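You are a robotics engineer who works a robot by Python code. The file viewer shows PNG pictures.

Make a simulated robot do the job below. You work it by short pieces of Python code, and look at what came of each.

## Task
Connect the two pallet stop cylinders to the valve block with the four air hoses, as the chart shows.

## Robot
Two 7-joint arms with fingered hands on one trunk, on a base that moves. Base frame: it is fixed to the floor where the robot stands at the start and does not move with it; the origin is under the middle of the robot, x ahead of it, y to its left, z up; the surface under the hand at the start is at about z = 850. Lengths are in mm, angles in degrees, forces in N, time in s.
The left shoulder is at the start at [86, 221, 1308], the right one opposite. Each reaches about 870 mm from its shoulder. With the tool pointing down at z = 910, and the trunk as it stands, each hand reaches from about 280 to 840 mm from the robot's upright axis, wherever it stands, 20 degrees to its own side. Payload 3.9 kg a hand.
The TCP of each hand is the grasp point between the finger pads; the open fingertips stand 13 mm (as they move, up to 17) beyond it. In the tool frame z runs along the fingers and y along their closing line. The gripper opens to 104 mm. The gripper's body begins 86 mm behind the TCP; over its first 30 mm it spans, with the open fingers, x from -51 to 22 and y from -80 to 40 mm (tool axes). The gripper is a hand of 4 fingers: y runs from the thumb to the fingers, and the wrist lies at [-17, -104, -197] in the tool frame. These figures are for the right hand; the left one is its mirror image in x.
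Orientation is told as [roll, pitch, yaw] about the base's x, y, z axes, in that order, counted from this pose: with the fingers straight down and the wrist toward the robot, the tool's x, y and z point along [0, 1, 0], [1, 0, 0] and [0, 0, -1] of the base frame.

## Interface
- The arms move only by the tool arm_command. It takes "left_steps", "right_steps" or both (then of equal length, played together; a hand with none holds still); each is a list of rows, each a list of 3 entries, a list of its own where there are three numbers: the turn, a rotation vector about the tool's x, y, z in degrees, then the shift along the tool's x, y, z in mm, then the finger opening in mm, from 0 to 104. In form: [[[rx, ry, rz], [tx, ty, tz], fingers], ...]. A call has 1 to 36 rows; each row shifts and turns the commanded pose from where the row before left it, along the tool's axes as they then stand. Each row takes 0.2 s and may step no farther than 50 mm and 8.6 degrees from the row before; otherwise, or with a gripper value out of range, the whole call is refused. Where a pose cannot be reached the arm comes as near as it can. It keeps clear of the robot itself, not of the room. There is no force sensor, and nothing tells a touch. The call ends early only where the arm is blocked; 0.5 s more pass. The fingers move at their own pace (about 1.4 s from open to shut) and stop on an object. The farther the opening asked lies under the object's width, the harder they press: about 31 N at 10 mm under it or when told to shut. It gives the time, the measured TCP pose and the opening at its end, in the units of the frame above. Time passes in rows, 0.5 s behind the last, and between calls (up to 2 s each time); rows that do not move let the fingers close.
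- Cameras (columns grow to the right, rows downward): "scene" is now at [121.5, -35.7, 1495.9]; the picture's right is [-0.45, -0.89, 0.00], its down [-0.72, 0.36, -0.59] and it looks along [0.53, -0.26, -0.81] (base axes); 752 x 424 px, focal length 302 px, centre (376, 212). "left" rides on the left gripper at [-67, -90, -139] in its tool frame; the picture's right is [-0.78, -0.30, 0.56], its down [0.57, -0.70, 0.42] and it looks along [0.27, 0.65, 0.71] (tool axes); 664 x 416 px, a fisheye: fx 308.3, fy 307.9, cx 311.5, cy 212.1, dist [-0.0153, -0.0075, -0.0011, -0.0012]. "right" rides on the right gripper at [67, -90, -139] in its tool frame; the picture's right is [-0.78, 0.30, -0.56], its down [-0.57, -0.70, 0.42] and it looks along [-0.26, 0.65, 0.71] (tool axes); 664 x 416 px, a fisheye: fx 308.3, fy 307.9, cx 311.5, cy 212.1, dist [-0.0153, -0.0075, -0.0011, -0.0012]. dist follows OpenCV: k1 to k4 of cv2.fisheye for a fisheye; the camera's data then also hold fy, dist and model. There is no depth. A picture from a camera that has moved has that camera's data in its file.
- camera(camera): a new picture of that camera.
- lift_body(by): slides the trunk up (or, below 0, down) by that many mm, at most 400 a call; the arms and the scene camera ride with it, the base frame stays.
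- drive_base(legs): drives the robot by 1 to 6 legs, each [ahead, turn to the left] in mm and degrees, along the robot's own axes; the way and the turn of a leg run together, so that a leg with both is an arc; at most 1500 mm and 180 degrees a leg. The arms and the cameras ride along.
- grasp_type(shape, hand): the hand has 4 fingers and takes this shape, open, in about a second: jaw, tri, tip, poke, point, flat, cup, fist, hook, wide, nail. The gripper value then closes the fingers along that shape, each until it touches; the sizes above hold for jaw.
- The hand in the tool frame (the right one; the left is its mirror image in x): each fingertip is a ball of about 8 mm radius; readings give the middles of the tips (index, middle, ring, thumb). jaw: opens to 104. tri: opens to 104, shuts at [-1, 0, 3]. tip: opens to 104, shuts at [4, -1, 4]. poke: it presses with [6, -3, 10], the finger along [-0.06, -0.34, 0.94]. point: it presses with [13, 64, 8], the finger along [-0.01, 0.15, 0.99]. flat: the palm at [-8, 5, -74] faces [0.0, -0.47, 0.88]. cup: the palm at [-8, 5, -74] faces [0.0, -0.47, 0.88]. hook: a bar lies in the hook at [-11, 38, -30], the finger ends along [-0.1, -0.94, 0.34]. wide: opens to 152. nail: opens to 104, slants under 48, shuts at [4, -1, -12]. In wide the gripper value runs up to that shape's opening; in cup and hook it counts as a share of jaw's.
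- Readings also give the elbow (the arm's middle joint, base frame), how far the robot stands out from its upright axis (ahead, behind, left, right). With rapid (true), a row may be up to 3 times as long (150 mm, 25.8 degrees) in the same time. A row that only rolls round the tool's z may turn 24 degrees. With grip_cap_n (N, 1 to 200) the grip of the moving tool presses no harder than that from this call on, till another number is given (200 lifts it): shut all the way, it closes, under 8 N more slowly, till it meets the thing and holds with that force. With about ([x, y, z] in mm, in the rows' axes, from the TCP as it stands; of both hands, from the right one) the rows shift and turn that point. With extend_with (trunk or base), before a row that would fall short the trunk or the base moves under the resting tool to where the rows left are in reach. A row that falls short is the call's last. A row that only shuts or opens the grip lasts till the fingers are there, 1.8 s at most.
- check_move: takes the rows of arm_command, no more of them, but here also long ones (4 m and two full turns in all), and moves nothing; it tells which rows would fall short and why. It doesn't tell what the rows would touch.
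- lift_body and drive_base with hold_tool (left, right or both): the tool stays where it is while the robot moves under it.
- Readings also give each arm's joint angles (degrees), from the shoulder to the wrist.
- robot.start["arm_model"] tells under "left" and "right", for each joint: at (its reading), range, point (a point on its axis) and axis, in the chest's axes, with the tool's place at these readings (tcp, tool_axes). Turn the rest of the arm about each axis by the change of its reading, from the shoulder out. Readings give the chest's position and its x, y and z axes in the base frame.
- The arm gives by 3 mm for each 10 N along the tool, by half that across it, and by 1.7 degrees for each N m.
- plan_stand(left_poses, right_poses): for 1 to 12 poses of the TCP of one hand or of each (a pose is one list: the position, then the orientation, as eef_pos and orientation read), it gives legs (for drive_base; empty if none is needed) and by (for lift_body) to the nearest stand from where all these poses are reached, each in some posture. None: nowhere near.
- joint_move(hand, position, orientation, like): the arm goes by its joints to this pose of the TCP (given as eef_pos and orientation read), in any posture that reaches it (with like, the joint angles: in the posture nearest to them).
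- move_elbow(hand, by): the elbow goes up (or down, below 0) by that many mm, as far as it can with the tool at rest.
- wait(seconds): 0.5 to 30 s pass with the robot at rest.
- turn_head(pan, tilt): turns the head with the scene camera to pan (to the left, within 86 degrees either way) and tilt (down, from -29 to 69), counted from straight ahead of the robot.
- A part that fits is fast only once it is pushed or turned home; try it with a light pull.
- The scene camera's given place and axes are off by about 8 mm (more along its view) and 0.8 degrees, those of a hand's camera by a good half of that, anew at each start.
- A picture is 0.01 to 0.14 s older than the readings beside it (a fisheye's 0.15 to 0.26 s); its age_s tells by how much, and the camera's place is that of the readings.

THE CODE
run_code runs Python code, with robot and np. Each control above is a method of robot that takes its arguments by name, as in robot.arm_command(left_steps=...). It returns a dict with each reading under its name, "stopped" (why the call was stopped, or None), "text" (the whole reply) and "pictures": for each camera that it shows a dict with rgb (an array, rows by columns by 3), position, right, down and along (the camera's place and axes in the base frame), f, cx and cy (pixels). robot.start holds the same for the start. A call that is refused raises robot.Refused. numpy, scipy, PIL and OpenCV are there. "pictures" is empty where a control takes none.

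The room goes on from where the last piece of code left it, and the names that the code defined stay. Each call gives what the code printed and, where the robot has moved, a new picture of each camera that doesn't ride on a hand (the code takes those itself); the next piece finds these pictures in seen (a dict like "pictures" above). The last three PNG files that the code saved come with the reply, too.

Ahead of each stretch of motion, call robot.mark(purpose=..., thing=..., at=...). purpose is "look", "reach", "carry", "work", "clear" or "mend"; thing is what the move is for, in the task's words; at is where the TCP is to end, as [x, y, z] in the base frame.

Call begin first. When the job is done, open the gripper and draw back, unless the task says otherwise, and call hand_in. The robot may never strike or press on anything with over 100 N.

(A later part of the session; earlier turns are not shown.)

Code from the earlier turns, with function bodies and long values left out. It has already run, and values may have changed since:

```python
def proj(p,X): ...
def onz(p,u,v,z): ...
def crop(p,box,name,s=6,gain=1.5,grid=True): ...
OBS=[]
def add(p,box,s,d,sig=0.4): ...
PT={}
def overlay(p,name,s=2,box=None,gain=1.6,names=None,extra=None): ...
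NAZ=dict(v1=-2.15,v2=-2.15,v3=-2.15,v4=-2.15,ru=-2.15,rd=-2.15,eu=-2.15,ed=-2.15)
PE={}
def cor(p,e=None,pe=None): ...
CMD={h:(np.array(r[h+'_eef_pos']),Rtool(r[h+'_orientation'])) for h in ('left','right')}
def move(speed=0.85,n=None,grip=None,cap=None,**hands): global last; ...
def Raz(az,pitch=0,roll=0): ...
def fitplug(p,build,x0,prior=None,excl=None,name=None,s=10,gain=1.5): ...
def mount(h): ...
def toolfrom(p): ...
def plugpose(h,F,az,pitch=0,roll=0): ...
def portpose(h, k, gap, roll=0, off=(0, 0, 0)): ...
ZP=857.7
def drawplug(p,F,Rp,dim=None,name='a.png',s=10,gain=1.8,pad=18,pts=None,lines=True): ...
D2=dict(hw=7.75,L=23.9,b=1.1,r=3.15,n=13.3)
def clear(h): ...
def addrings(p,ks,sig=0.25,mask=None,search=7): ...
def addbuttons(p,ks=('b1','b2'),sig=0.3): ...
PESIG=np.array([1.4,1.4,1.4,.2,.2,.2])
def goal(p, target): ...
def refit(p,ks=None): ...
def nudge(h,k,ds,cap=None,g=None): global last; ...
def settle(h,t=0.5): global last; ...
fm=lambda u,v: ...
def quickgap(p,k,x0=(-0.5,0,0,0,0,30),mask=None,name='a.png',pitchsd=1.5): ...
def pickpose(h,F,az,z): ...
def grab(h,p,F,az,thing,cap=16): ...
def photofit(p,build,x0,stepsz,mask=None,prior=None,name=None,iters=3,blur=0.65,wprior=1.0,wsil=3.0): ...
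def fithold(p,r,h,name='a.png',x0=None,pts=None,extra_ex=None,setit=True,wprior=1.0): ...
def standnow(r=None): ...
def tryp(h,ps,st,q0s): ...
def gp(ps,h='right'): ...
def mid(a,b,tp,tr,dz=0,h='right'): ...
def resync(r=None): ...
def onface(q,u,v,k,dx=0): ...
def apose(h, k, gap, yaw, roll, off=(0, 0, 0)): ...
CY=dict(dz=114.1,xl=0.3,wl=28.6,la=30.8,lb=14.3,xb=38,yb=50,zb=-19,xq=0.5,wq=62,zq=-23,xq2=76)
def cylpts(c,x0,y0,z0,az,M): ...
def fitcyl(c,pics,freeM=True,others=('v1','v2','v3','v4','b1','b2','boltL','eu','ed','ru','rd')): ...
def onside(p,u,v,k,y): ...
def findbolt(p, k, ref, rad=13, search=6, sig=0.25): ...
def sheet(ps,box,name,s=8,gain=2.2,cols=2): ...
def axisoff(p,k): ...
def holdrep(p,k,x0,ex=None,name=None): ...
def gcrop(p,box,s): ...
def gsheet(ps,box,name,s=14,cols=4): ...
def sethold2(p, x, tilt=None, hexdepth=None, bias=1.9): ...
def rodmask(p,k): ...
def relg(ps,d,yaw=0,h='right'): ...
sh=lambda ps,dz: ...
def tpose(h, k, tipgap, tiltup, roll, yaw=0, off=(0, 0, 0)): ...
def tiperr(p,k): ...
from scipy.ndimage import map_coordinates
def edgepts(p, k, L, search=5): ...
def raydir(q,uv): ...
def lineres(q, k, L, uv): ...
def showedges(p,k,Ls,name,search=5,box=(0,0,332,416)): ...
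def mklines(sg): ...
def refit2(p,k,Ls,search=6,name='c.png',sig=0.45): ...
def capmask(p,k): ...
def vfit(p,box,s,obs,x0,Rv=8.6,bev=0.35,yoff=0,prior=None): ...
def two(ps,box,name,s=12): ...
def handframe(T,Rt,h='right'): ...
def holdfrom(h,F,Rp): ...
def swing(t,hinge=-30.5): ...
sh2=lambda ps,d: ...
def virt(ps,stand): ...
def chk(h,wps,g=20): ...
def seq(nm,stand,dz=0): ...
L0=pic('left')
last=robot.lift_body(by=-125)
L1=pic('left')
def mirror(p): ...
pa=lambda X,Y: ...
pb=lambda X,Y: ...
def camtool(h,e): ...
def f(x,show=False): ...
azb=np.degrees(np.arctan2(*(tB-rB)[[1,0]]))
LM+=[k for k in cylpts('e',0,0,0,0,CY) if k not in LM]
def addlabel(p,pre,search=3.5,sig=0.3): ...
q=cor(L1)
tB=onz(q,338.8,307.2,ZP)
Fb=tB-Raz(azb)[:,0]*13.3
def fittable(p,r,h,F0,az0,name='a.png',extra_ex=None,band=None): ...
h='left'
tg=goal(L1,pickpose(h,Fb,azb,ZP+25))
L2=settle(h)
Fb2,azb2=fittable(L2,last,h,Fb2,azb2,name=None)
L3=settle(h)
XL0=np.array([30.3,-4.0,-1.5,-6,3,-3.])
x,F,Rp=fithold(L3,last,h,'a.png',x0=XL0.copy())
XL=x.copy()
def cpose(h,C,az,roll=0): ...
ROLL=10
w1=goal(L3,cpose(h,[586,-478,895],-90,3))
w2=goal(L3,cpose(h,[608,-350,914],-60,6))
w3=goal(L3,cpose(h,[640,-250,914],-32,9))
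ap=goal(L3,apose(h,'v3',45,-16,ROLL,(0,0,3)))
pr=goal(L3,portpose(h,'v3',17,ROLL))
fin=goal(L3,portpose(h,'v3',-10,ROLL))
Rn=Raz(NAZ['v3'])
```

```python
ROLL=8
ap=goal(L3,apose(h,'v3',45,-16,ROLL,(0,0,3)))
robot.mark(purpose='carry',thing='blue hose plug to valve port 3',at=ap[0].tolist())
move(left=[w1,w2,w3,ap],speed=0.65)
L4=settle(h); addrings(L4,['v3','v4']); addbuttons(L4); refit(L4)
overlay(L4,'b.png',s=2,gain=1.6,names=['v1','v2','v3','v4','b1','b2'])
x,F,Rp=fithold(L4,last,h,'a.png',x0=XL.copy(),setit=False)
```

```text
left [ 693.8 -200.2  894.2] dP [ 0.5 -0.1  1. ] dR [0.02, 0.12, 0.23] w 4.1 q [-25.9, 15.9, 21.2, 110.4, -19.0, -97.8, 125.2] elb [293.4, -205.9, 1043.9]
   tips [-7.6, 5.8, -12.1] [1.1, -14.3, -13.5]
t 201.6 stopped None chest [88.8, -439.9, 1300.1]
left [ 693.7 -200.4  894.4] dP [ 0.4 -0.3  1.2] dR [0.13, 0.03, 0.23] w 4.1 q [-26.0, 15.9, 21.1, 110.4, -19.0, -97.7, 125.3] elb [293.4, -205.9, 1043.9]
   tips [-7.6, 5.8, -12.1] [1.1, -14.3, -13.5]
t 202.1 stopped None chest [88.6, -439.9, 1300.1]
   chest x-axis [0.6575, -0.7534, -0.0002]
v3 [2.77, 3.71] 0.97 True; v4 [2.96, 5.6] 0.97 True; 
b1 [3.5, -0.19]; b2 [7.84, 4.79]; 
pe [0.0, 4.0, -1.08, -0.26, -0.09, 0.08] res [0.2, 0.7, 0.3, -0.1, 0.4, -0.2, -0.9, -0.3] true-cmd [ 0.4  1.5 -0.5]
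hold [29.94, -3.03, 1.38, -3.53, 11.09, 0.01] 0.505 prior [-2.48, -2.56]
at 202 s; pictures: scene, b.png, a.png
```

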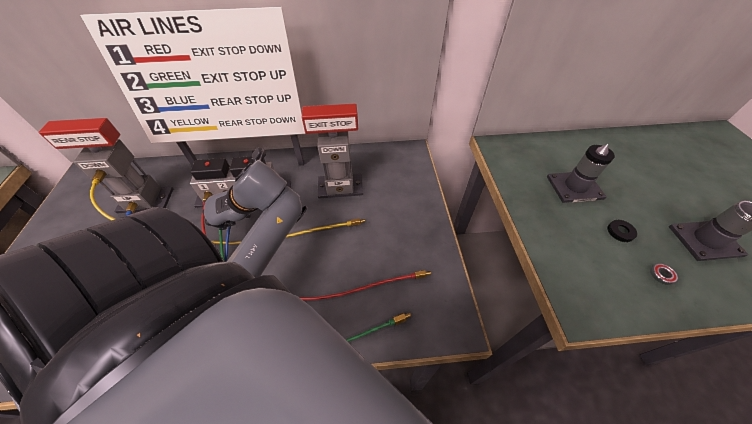

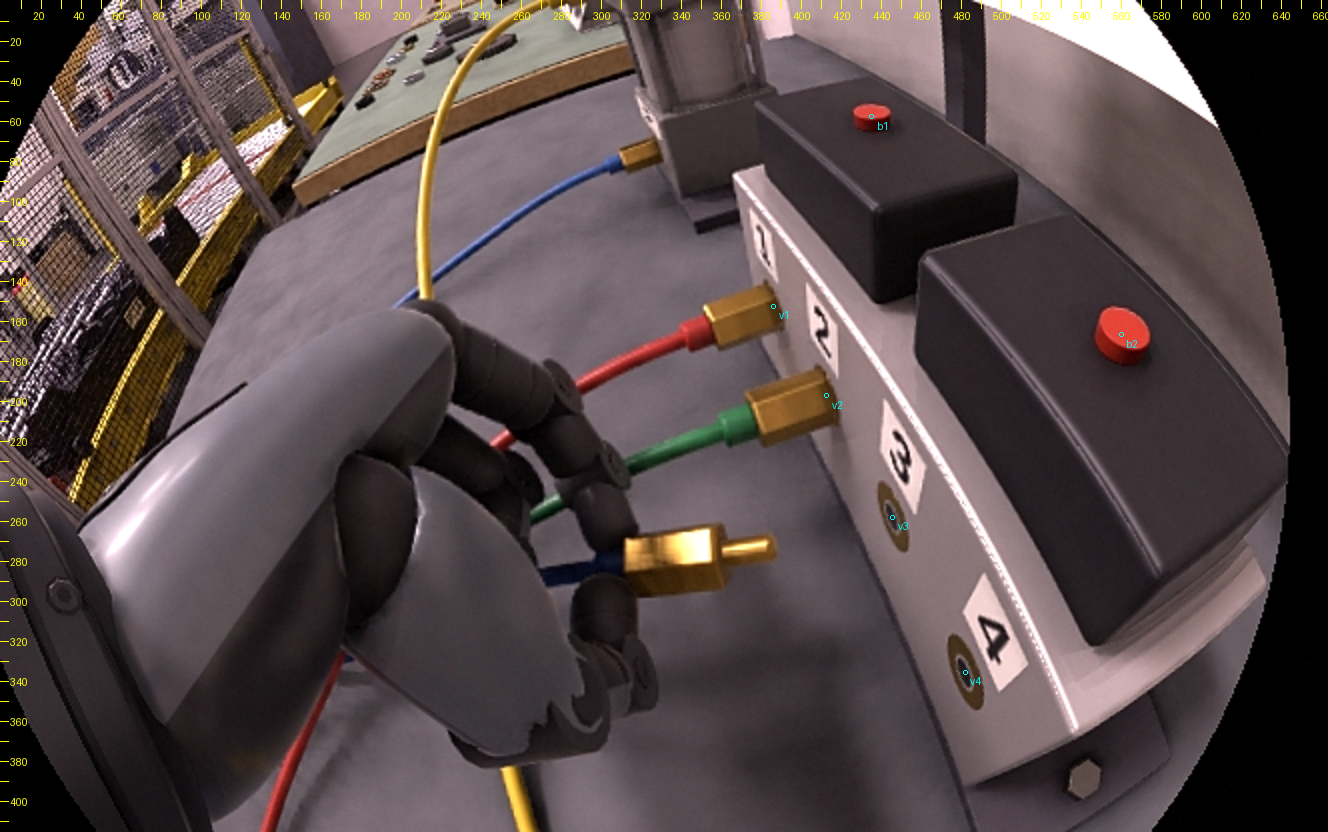

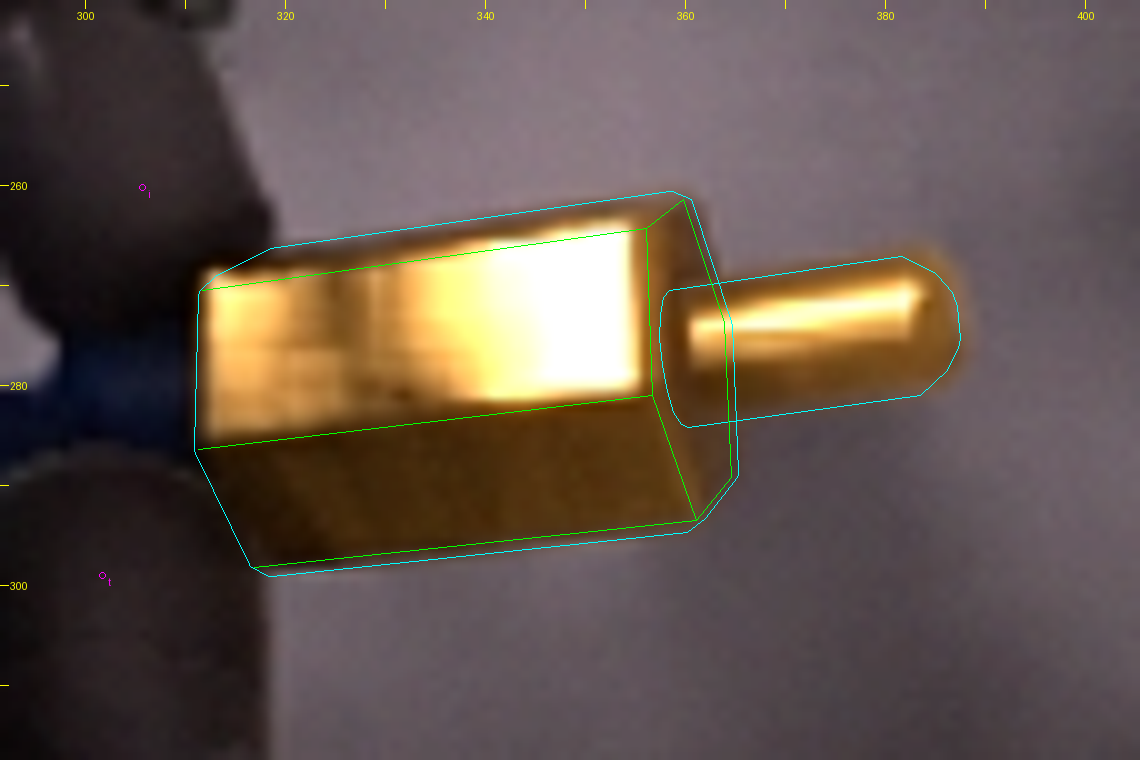

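```python
def tiltfit(p,x0,ex=None,name='a.png'):
    x,F,Rp=fithold(p,last,p['cam'],name,x0=np.array(x0,float),extra_ex=ex,setit=False); return x
x2=tiltfit(L4,x+[0,0,1.5,0,1.5,0],name=None); XL=(x+x2)/2
sethold2(L4,XL,hexdepth=2.1); tiperr(L4,'v3')
crop(L4,(515,365,570,410),'c.png',s=16,gain=2.0)
two([mirror(L3),mirror(L4)],(228,255,322,305),'b.png',12)
pr=goal(L4,tpose(h,'v3',3.5,1.5,ROLL)); m_=mid(CMD[h],pr,.6,.65,h=h); Rn=Raz(NAZ['v3'])
print(chk(h,[m_,pr,(pr[0]+Rn@[27,-4,0],pr[1])],0))
```

```text
hold [30.16, -3.61, 3.39, -3.67, 11.52, -6.08] 0.522 prior [-3.64, -1.46]
e [0.0, -0.34, 0.94] fit tilt 11.8 hexdepth 0.91 -> [30.18, -3.7, 3.51] yaw -3.6 pitch 11.3
tip end [-32.66, -0.36, 9.12] collar [-73.1, 10.4, 3.7] yaw -16.1 pitch 7.9
every row is in reach
at 202 s; pictures: scene, c.png, b.png
```

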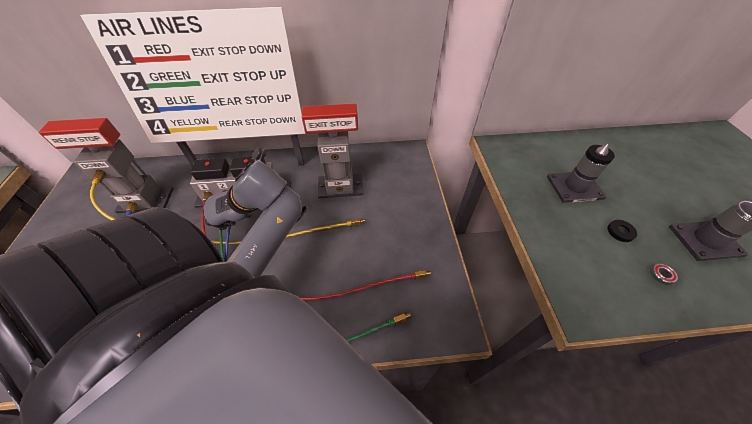

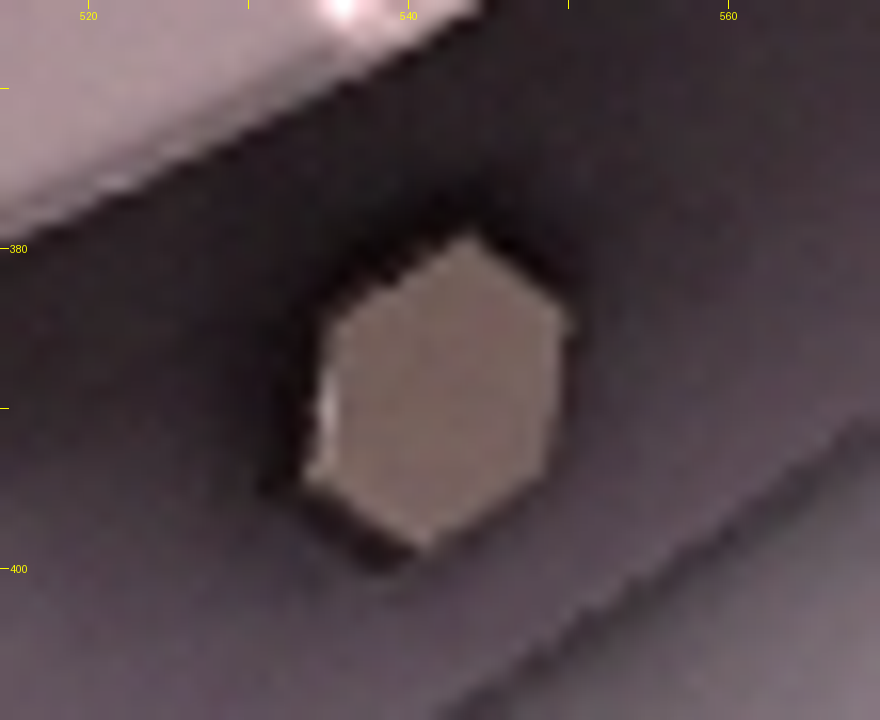

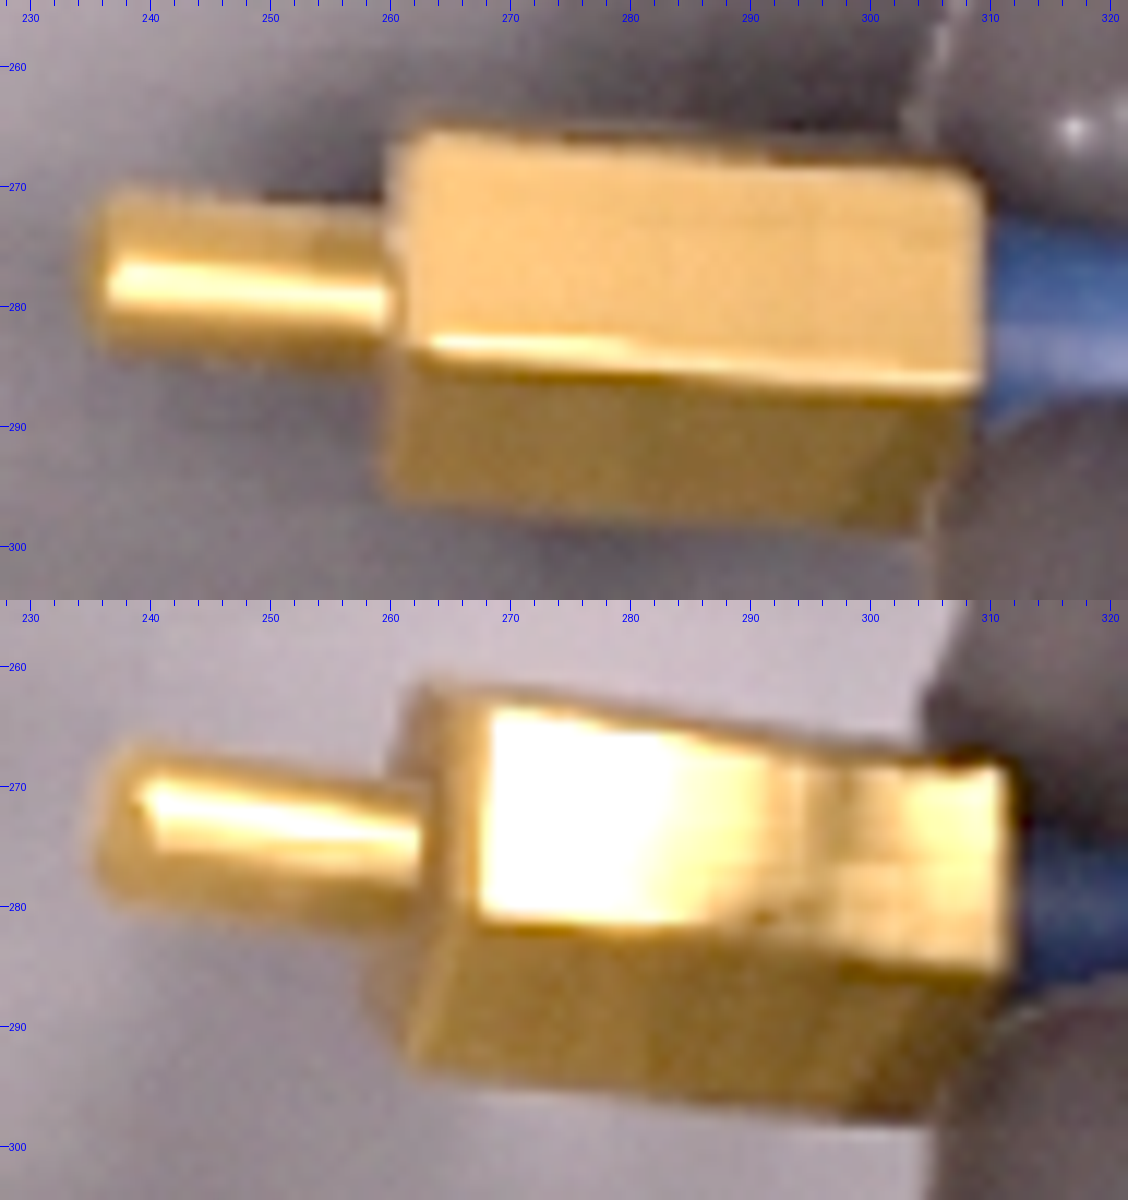

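```python
import inspect
from PIL import Image
Image.fromarray(L4['rgb']).resize((1328,832),Image.LANCZOS).save('a.png')
print(LM)
```

```text
['v1', 'v2', 'v3', 'v4', 'ru', 'rd', 'eu', 'ed', 'b1', 'b2', 'boltL', 'rlUa', 'rlUb', 'rlUc', 'rlUd', 'rlDa', 'rlDb', 'rlDc', 'rlDd', 'rbL', 'rbR', 'rqFL', 'rqFR', 'rqBL', 'rqBR', 'elUa', 'elUb', 'elUc', 'elUd', 'elDa', 'elDb', 'elDc', 'elDd', 'ebL', 'ebR', 'eqFL', 'eqFR', 'eqBL', 'eqBR']
at 202 s; pictures: a.png
```

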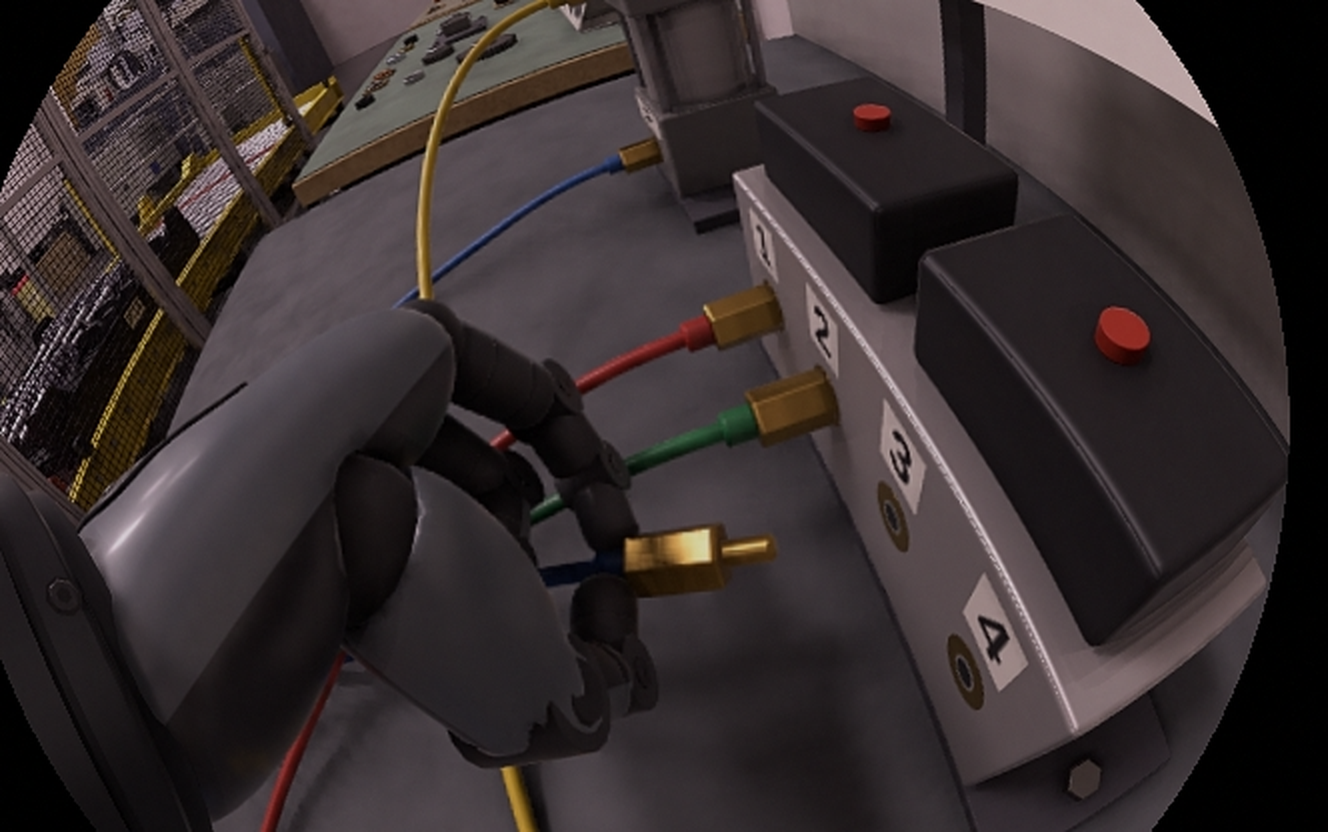

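```python
uv=np.array([515+443/16-.5,365+391/16-.5])
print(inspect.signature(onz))
PT['boltR']=onz(cor(L4),*uv,PT['boltL'][2]) if len(inspect.signature(onz).parameters)>=4 else onz(cor(L4),uv,PT['boltL'][2])
print(PT['boltR'],PT['boltL'],[ (o[1],np.round(o[2:4],1)) for o in OBS if o[0] is L4])
OBS.append((L4,'boltR',uv[0],uv[1],0.4)); LM.append('boltR')
pr=goal(L4,tpose(h,'v3',3.5,1.5,ROLL)); m_=mid(CMD[h],pr,.6,.65,h=h)
robot.mark(purpose='carry',thing='blue hose plug to valve port 3',at=pr[0].tolist())
move(left=[m_,pr],n=6)
L5=settle(h)
addbuttons(L5); addrings(L5,['v4']); refit(L5)
overlay(L5,'a.png',2,names=['v1','v2','v3','v4','b1','b2','boltR'])
crop(L5,(290,220,400,320),'b.png',10,1.8)
```

```text
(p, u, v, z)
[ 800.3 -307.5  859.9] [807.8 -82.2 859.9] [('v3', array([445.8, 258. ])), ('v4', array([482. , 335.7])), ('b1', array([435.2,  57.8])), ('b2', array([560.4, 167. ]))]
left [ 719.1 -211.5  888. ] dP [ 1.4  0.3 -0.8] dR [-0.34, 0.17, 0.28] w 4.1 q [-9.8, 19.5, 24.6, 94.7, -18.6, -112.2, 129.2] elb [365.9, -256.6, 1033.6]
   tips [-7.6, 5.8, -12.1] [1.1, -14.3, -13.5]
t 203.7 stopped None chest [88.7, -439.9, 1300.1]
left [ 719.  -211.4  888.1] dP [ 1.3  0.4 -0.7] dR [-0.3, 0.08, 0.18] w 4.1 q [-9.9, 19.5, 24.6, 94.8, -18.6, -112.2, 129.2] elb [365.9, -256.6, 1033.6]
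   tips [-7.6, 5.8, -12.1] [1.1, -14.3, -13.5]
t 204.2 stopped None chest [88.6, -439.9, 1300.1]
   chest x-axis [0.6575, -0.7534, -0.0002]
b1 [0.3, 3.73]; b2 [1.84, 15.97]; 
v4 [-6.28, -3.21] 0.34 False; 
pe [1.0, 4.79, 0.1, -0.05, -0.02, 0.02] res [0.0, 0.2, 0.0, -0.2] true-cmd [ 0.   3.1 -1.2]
at 204 s; pictures: scene, a.png, b.png
```

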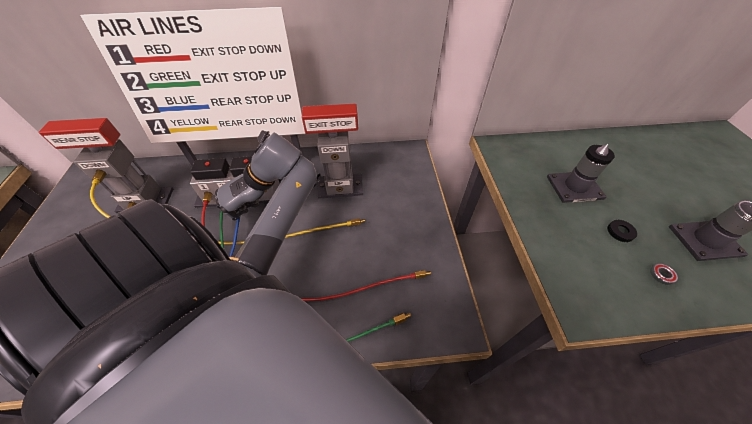

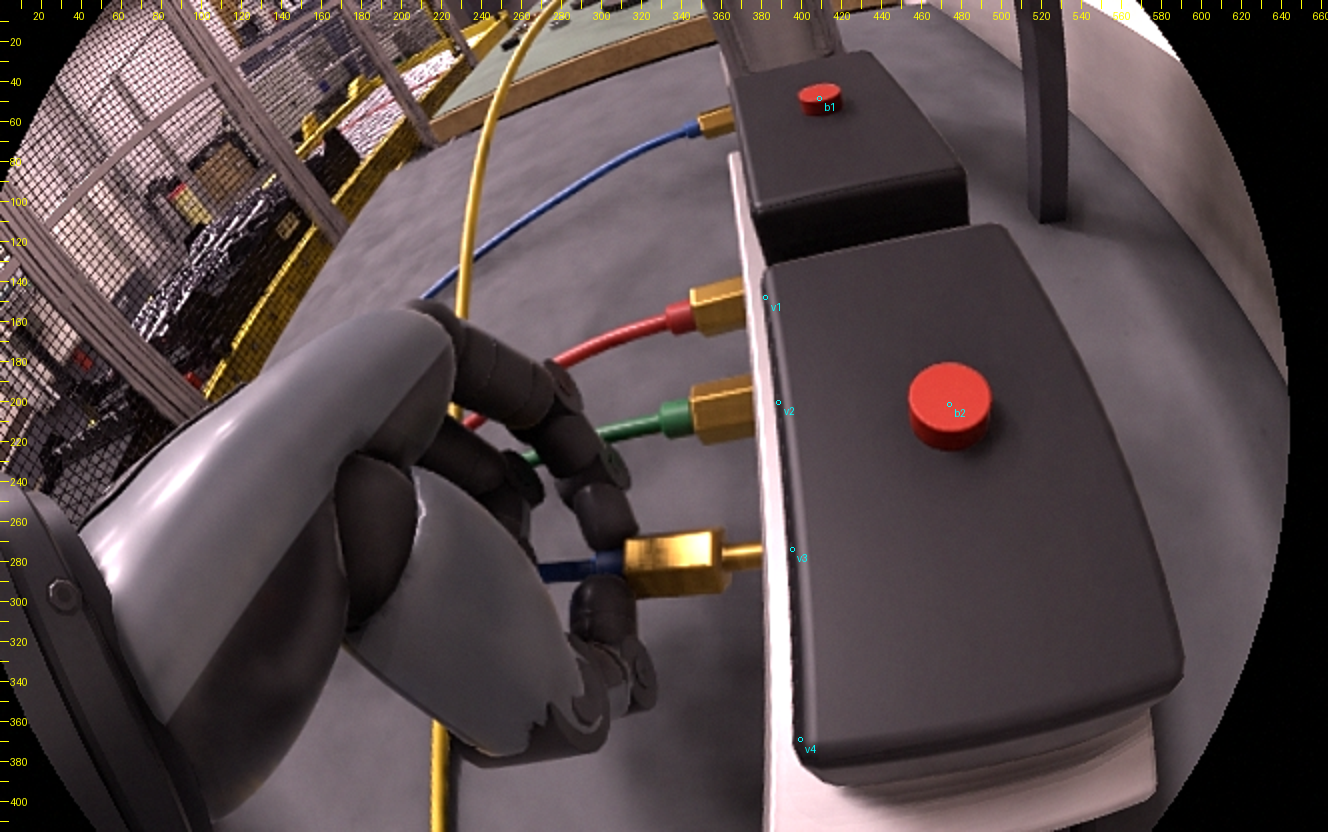

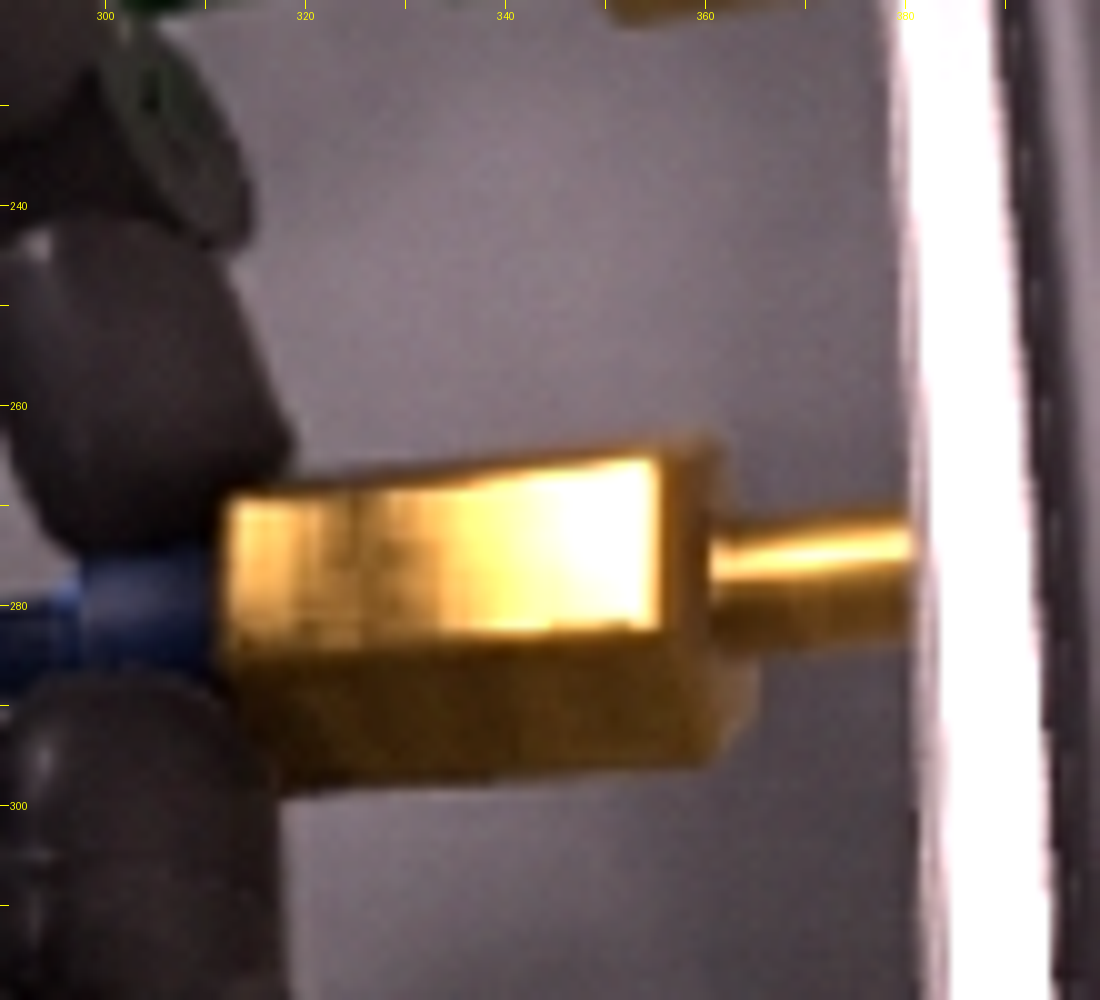

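```python
print(PE[id(L4)],PE[id(L5)],XL, PESIG)
print(cor(L5)['position'],cor(L4)['position'])
fmL=lambda u,v:fm(619-u,v-19)
x=holdrep(L5,'v3',XL,ex=lambda u,v:u>378,name='a.png')
x4=holdrep(L4,'v3',XL,name='b.png')
for k in ['v2','v1']:
    xx=quickgap(L5,k,(-0.3,0,0,0,0,30),name='c.png' if k=='v2' else None)
```

```text
[ 0.   4.  -1.1 -0.3 -0.1  0.1] [ 1.   4.8  0.1 -0.  -0.   0. ] [30.1 -3.3  2.4 -3.6 11.3 -3. ] [1.4 1.4 1.4 0.2 0.2 0.2]
[ 781.1 -284.2 1032.3] [ 717.7 -284.  1043.6]
hold [29.86, -4.14, 1.91, -5.27, 10.21, -6.13] 0.49 prior [-3.03, -1.94]
   front [-17.78, 1.3, -2.56] tip [-4.49, 0.88, -2.55] collar [-46.77, 2.23, -2.58] yaw -1.8 pitch 0.0 | axis ([-0.1, -3.28, -0.58], 'yaw -3.4 pitch 9.9')
hold [30.09, -3.43, 2.83, -3.63, 11.12, -6.03] 0.525 prior [-3.3, -1.66]
   front [-45.51, 2.83, 7.08] tip [-32.85, -0.83, 8.88] collar [-73.11, 10.82, 3.18] yaw -16.2 pitch 7.7 | axis ([2.64, -12.84, -4.29], 'yaw 11.3 pitch 1.1')
v2 gap/y/z/yaw/pitch/roll [-0.18, 0.28, 0.07, -2.15, 0.18, 39.45] 0.155
v1 gap/y/z/yaw/pitch/roll [-0.31, 0.08, 0.05, -0.21, -0.03, 9.16] 0.232
at 204 s; pictures: a.png, b.png, c.png
```

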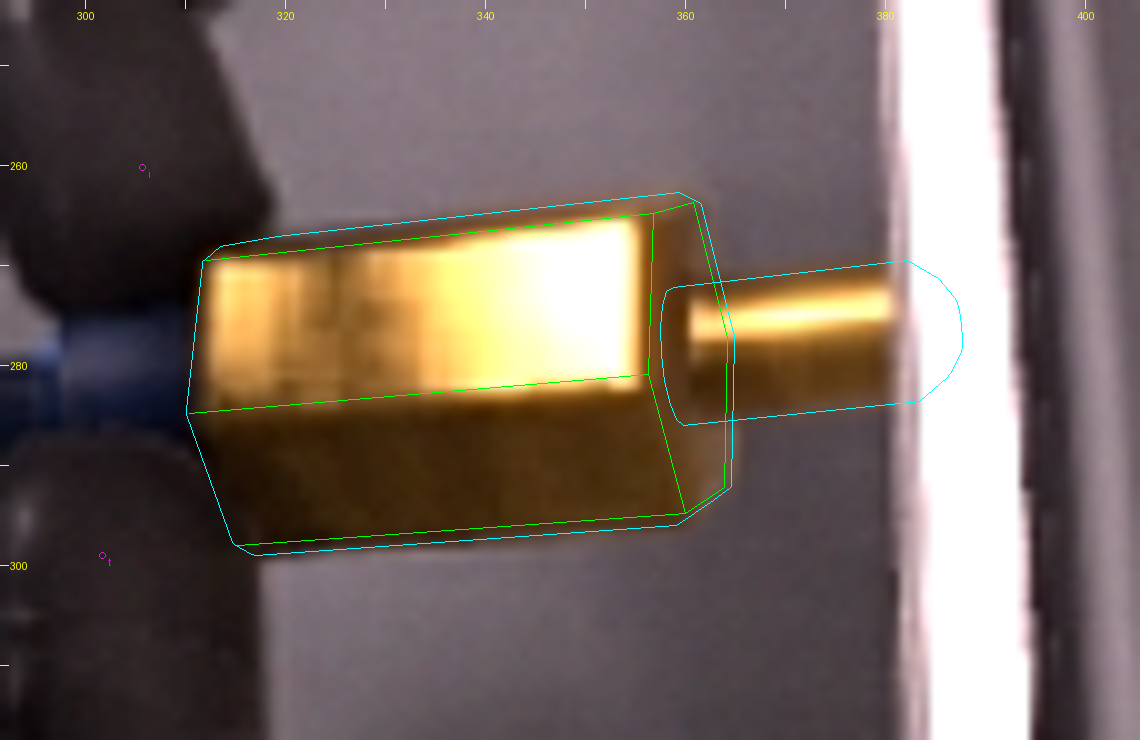

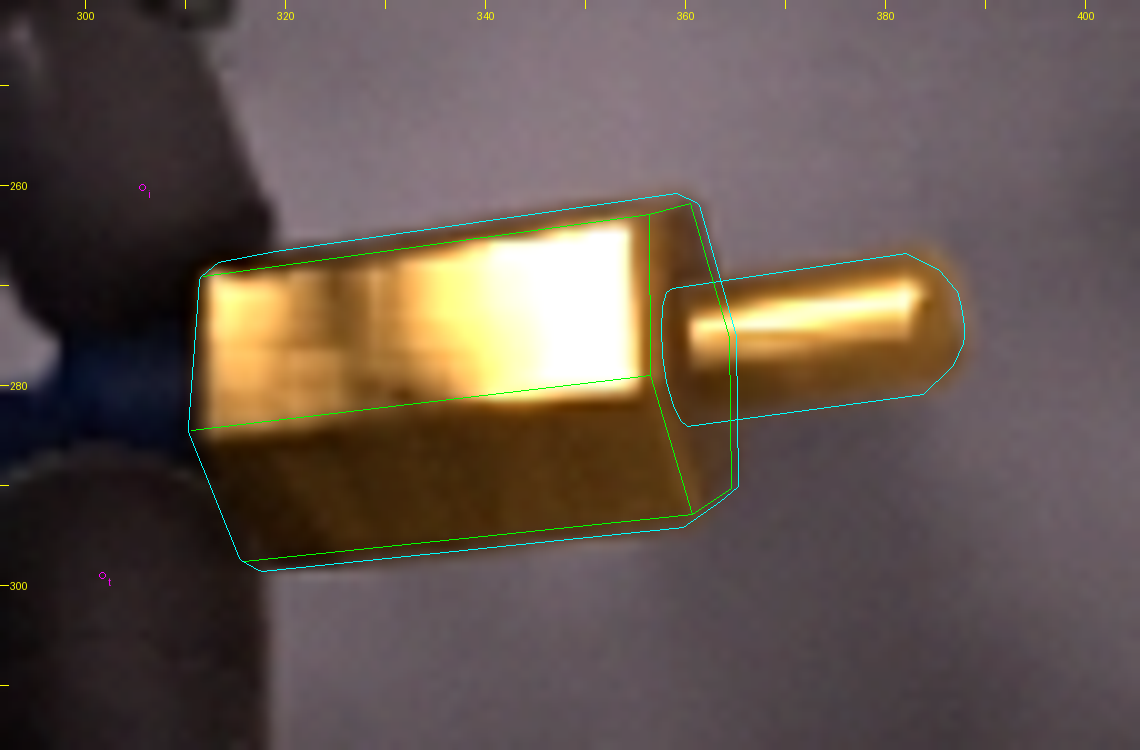

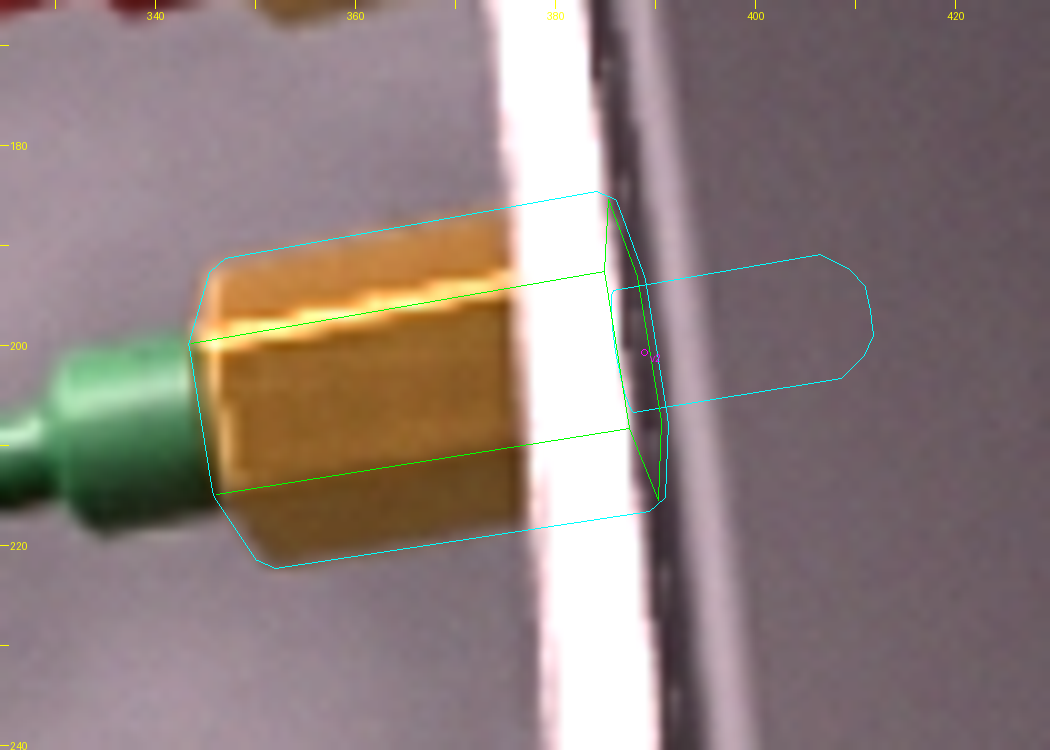

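```python
XL=x
sethold2(L5,x,tilt=None,hexdepth=2.0); e=tiperr(L5,'v3')
sethold2(L5,x,tilt=None,bias=1.9); e=tiperr(L5,'v3')
two([L4,L5],(295,245,395,305),'a.png',10)
```

```text
e [0.0, -0.34, 0.94] fit tilt 11.4 hexdepth 0.83 -> [29.99, -4.52, 3.01] yaw -5.3 pitch 10.2
tip end [-4.15, 0.47, -1.55] collar [-46.4, 1.7, -1.6] yaw -1.8 pitch 0.0
e [0.0, -0.34, 0.94] fit tilt 11.4 hexdepth 0.83 -> [30.07, -4.75, 3.71] yaw -5.3 pitch 10.2
tip end [-3.93, 0.15, -0.92] collar [-46.2, 1.4, -1.0] yaw -1.8 pitch 0.0
at 204 s; pictures: a.png
```

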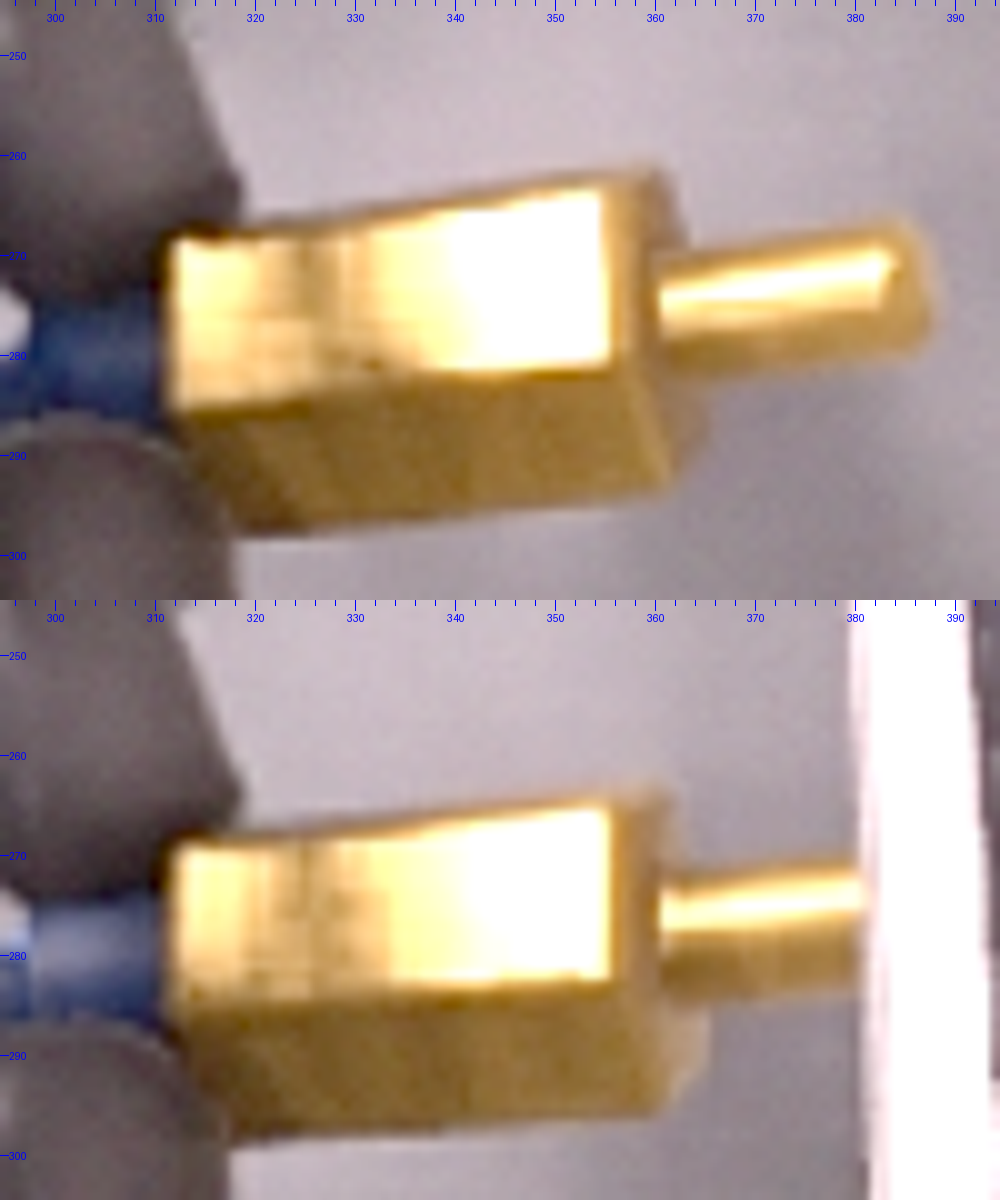

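```python
robot.mark(purpose='work',thing='blue hose plug into valve port 3',at=(CMD[h][0]+Raz(NAZ['v3'])@[7,-0.3,0.9]).tolist())
nudge(h,'v3',[[1.5,-0.35,0.9],[2,0,0],[2,0,0],[1.8,0,0]])
L6=settle(h); addbuttons(L6); refit(L6)
ue=proj(cor(L6),PT['v3']+[0,0,44])[0]; print(ue)
x=holdrep(L6,'v3',XL,ex=lambda u,v:u>ue-6,name='a.png')
sethold2(L6,x,bias=1.9); e=tiperr(L6,'v3')
two([L5,L6],(295,245,395,305),'b.png',10)
```

```text
left [ 723.8 -212.3  889.1] dP [-1.2  0.2 -0.6] dR [-0.34, 0.17, 0.28] w 4.1 q [-9.2, 20.9, 24.1, 93.4, -17.4, -112.2, 129.9] elb [372.6, -252.0, 1033.9]
   tips [-7.6, 5.8, -12.1] [0.8, -12.6, -14.1]
t 205.3 stopped None chest [89.2, -440.8, 1302.2]
left [ 724.1 -212.4  889.3] dP [-0.9  0.1 -0.4] dR [-0.3, 0.08, 0.28] w 3.6 q [-9.2, 20.9, 24.1, 93.4, -17.4, -112.1, 129.9] elb [372.6, -252.0, 1033.9]
   tips [-7.8, 6.4, -11.7] [0.8, -12.6, -14.1]
t 205.8 stopped None chest [89.3, -440.9, 1302.2]
   chest x-axis [0.6577, -0.7533, 0.0002]
b1 [1.58, 0.57]; b2 [3.5, 7.63]; 
pe [-0.11, 2.96, -0.51, -0.08, 0.01, 0.1] res [-0.1, 0.3, 0.1, -0.2] true-cmd [-1.   2.9 -1.8]
359.7648786205891
hold [29.32, -2.47, -0.88, -2.87, 6.16, -2.67] 0.569 prior [-2.17, -2.34]
   front [-12.56, 2.8, -4.7] tip [0.71, 3.06, -5.54] collar [-41.5, 2.22, -2.85] yaw 1.1 pitch -3.7 | axis ([-0.01, -2.81, -0.9], 'yaw -3.5 pitch 9.9')
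e [0.0, -0.34, 0.94] fit tilt 6.8 hexdepth -1.40 -> [29.54, -3.09, 0.91] yaw -2.9 pitch 6.2
tip end [1.28, 2.17, -3.72] collar [-40.9, 1.4, -1.2] yaw 1.1 pitch -3.7
at 206 s; pictures: scene, a.png, b.png
```

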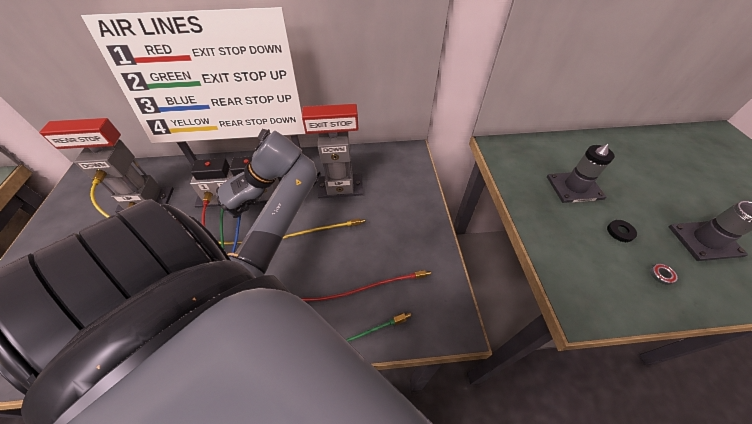

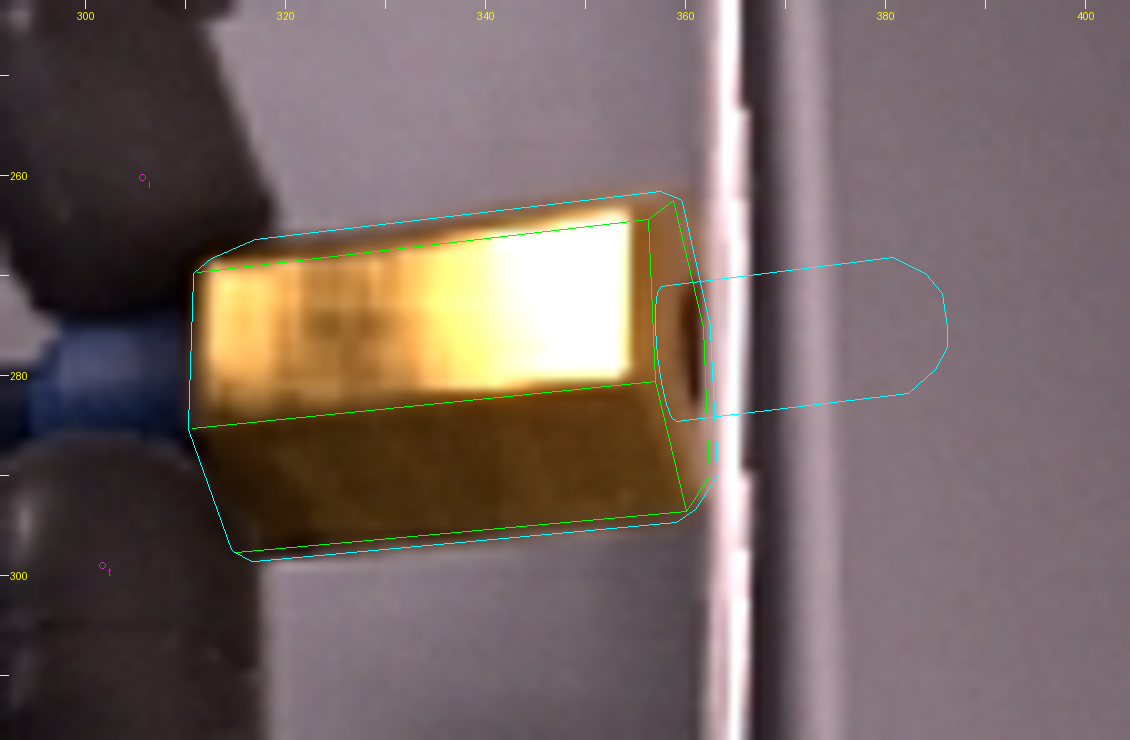

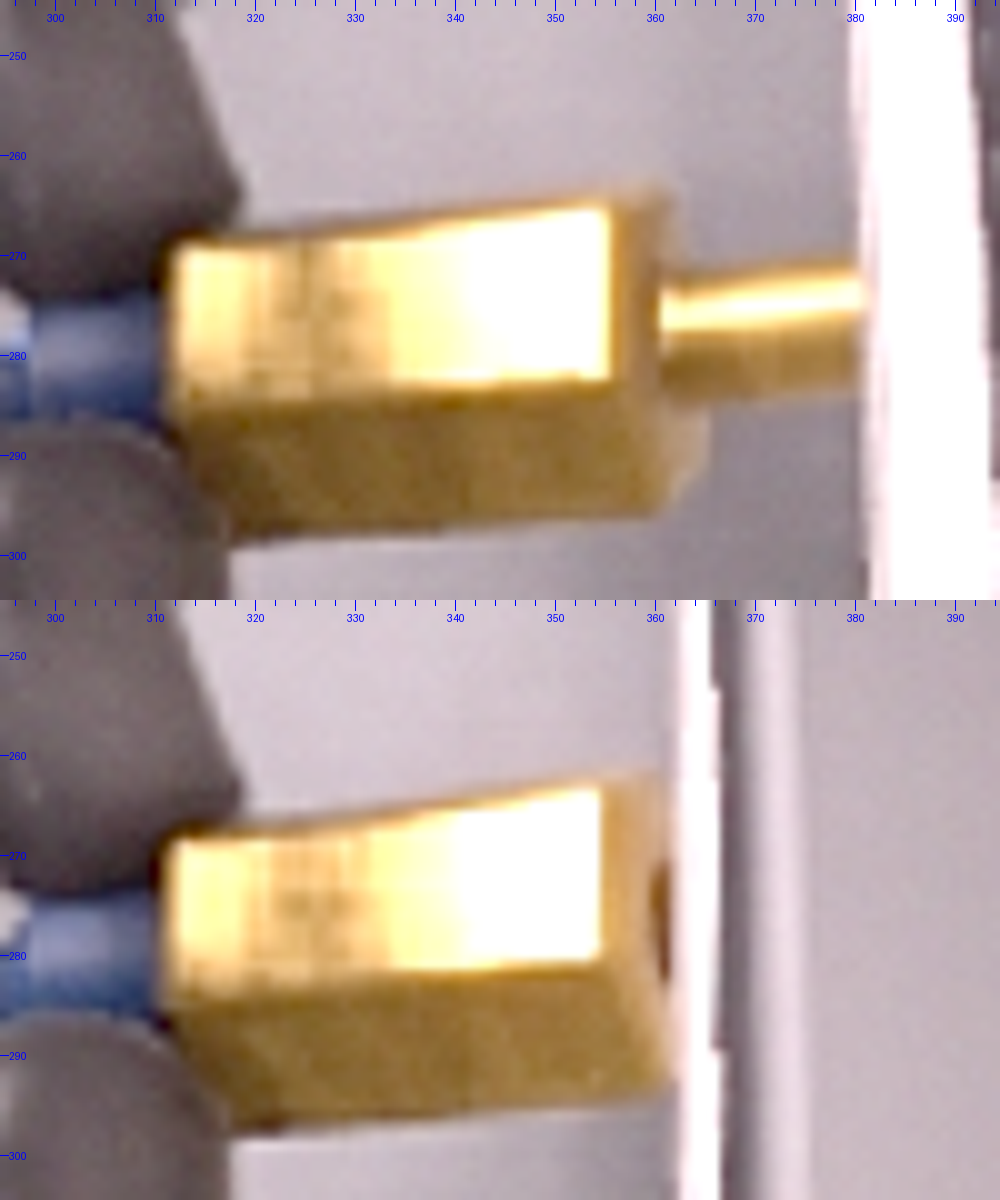

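```python
for x0 in [XL,XL+[0,0,1,1,3,0]]:
    x=holdrep(L6,'v3',x0,ex=lambda u,v:u>360.5,name='a.png')
    sethold2(L6,x,bias=1.9); e=tiperr(L6,'v3')
for k in ['v2','v1']:
    xx=quickgap(L6,k,(-0.3,0,0,0,0,39 if k=='v2' else 9),name=None)
two([L5,L6],(335,255,375,305),'b.png',16)
Image.fromarray(L6['rgb']).resize((1328,832),Image.LANCZOS).save('c.png')
```

```text
hold [29.52, -3.12, 0.85, -4.72, 10.77, -2.95] 0.503 prior [-1.49, -2.75]
   front [-12.03, 1.94, -3.13] tip [1.27, 1.64, -2.97] collar [-41.02, 2.6, -3.47] yaw -1.3 pitch 0.7 | axis ([-0.01, -2.81, -0.9], 'yaw -3.5 pitch 9.9')
e [0.0, -0.34, 0.94] fit tilt 11.7 hexdepth -0.57 -> [29.74, -3.74, 2.65] yaw -4.7 pitch 10.8
tip end [1.83, 0.88, -1.38] collar [-40.5, 1.8, -1.8] yaw -1.3 pitch 0.7
hold [29.39, -2.85, 0.18, -4.18, 9.61, -2.55] 0.506 prior [-1.52, -2.79]
   front [-12.29, 2.28, -3.73] tip [1.01, 2.14, -3.82] collar [-41.29, 2.59, -3.52] yaw -0.6 pitch -0.4 | axis ([-0.01, -2.81, -0.9], 'yaw -3.5 pitch 9.9')
e [0.0, -0.34, 0.94] fit tilt 10.5 hexdepth -1.04 -> [29.6, -3.47, 1.98] yaw -4.2 pitch 9.6
tip end [1.57, 1.34, -2.17] collar [-40.7, 1.8, -1.9] yaw -0.6 pitch -0.4
v2 gap/y/z/yaw/pitch/roll [-0.47, 0.23, 0.04, -2.01, 0.08, 39.24] 0.172
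v1 gap/y/z/yaw/pitch/roll [-0.61, 0.07, 0.05, -0.53, -0.1, 10.19] 0.25
at 206 s; pictures: a.png, b.png, c.png
```

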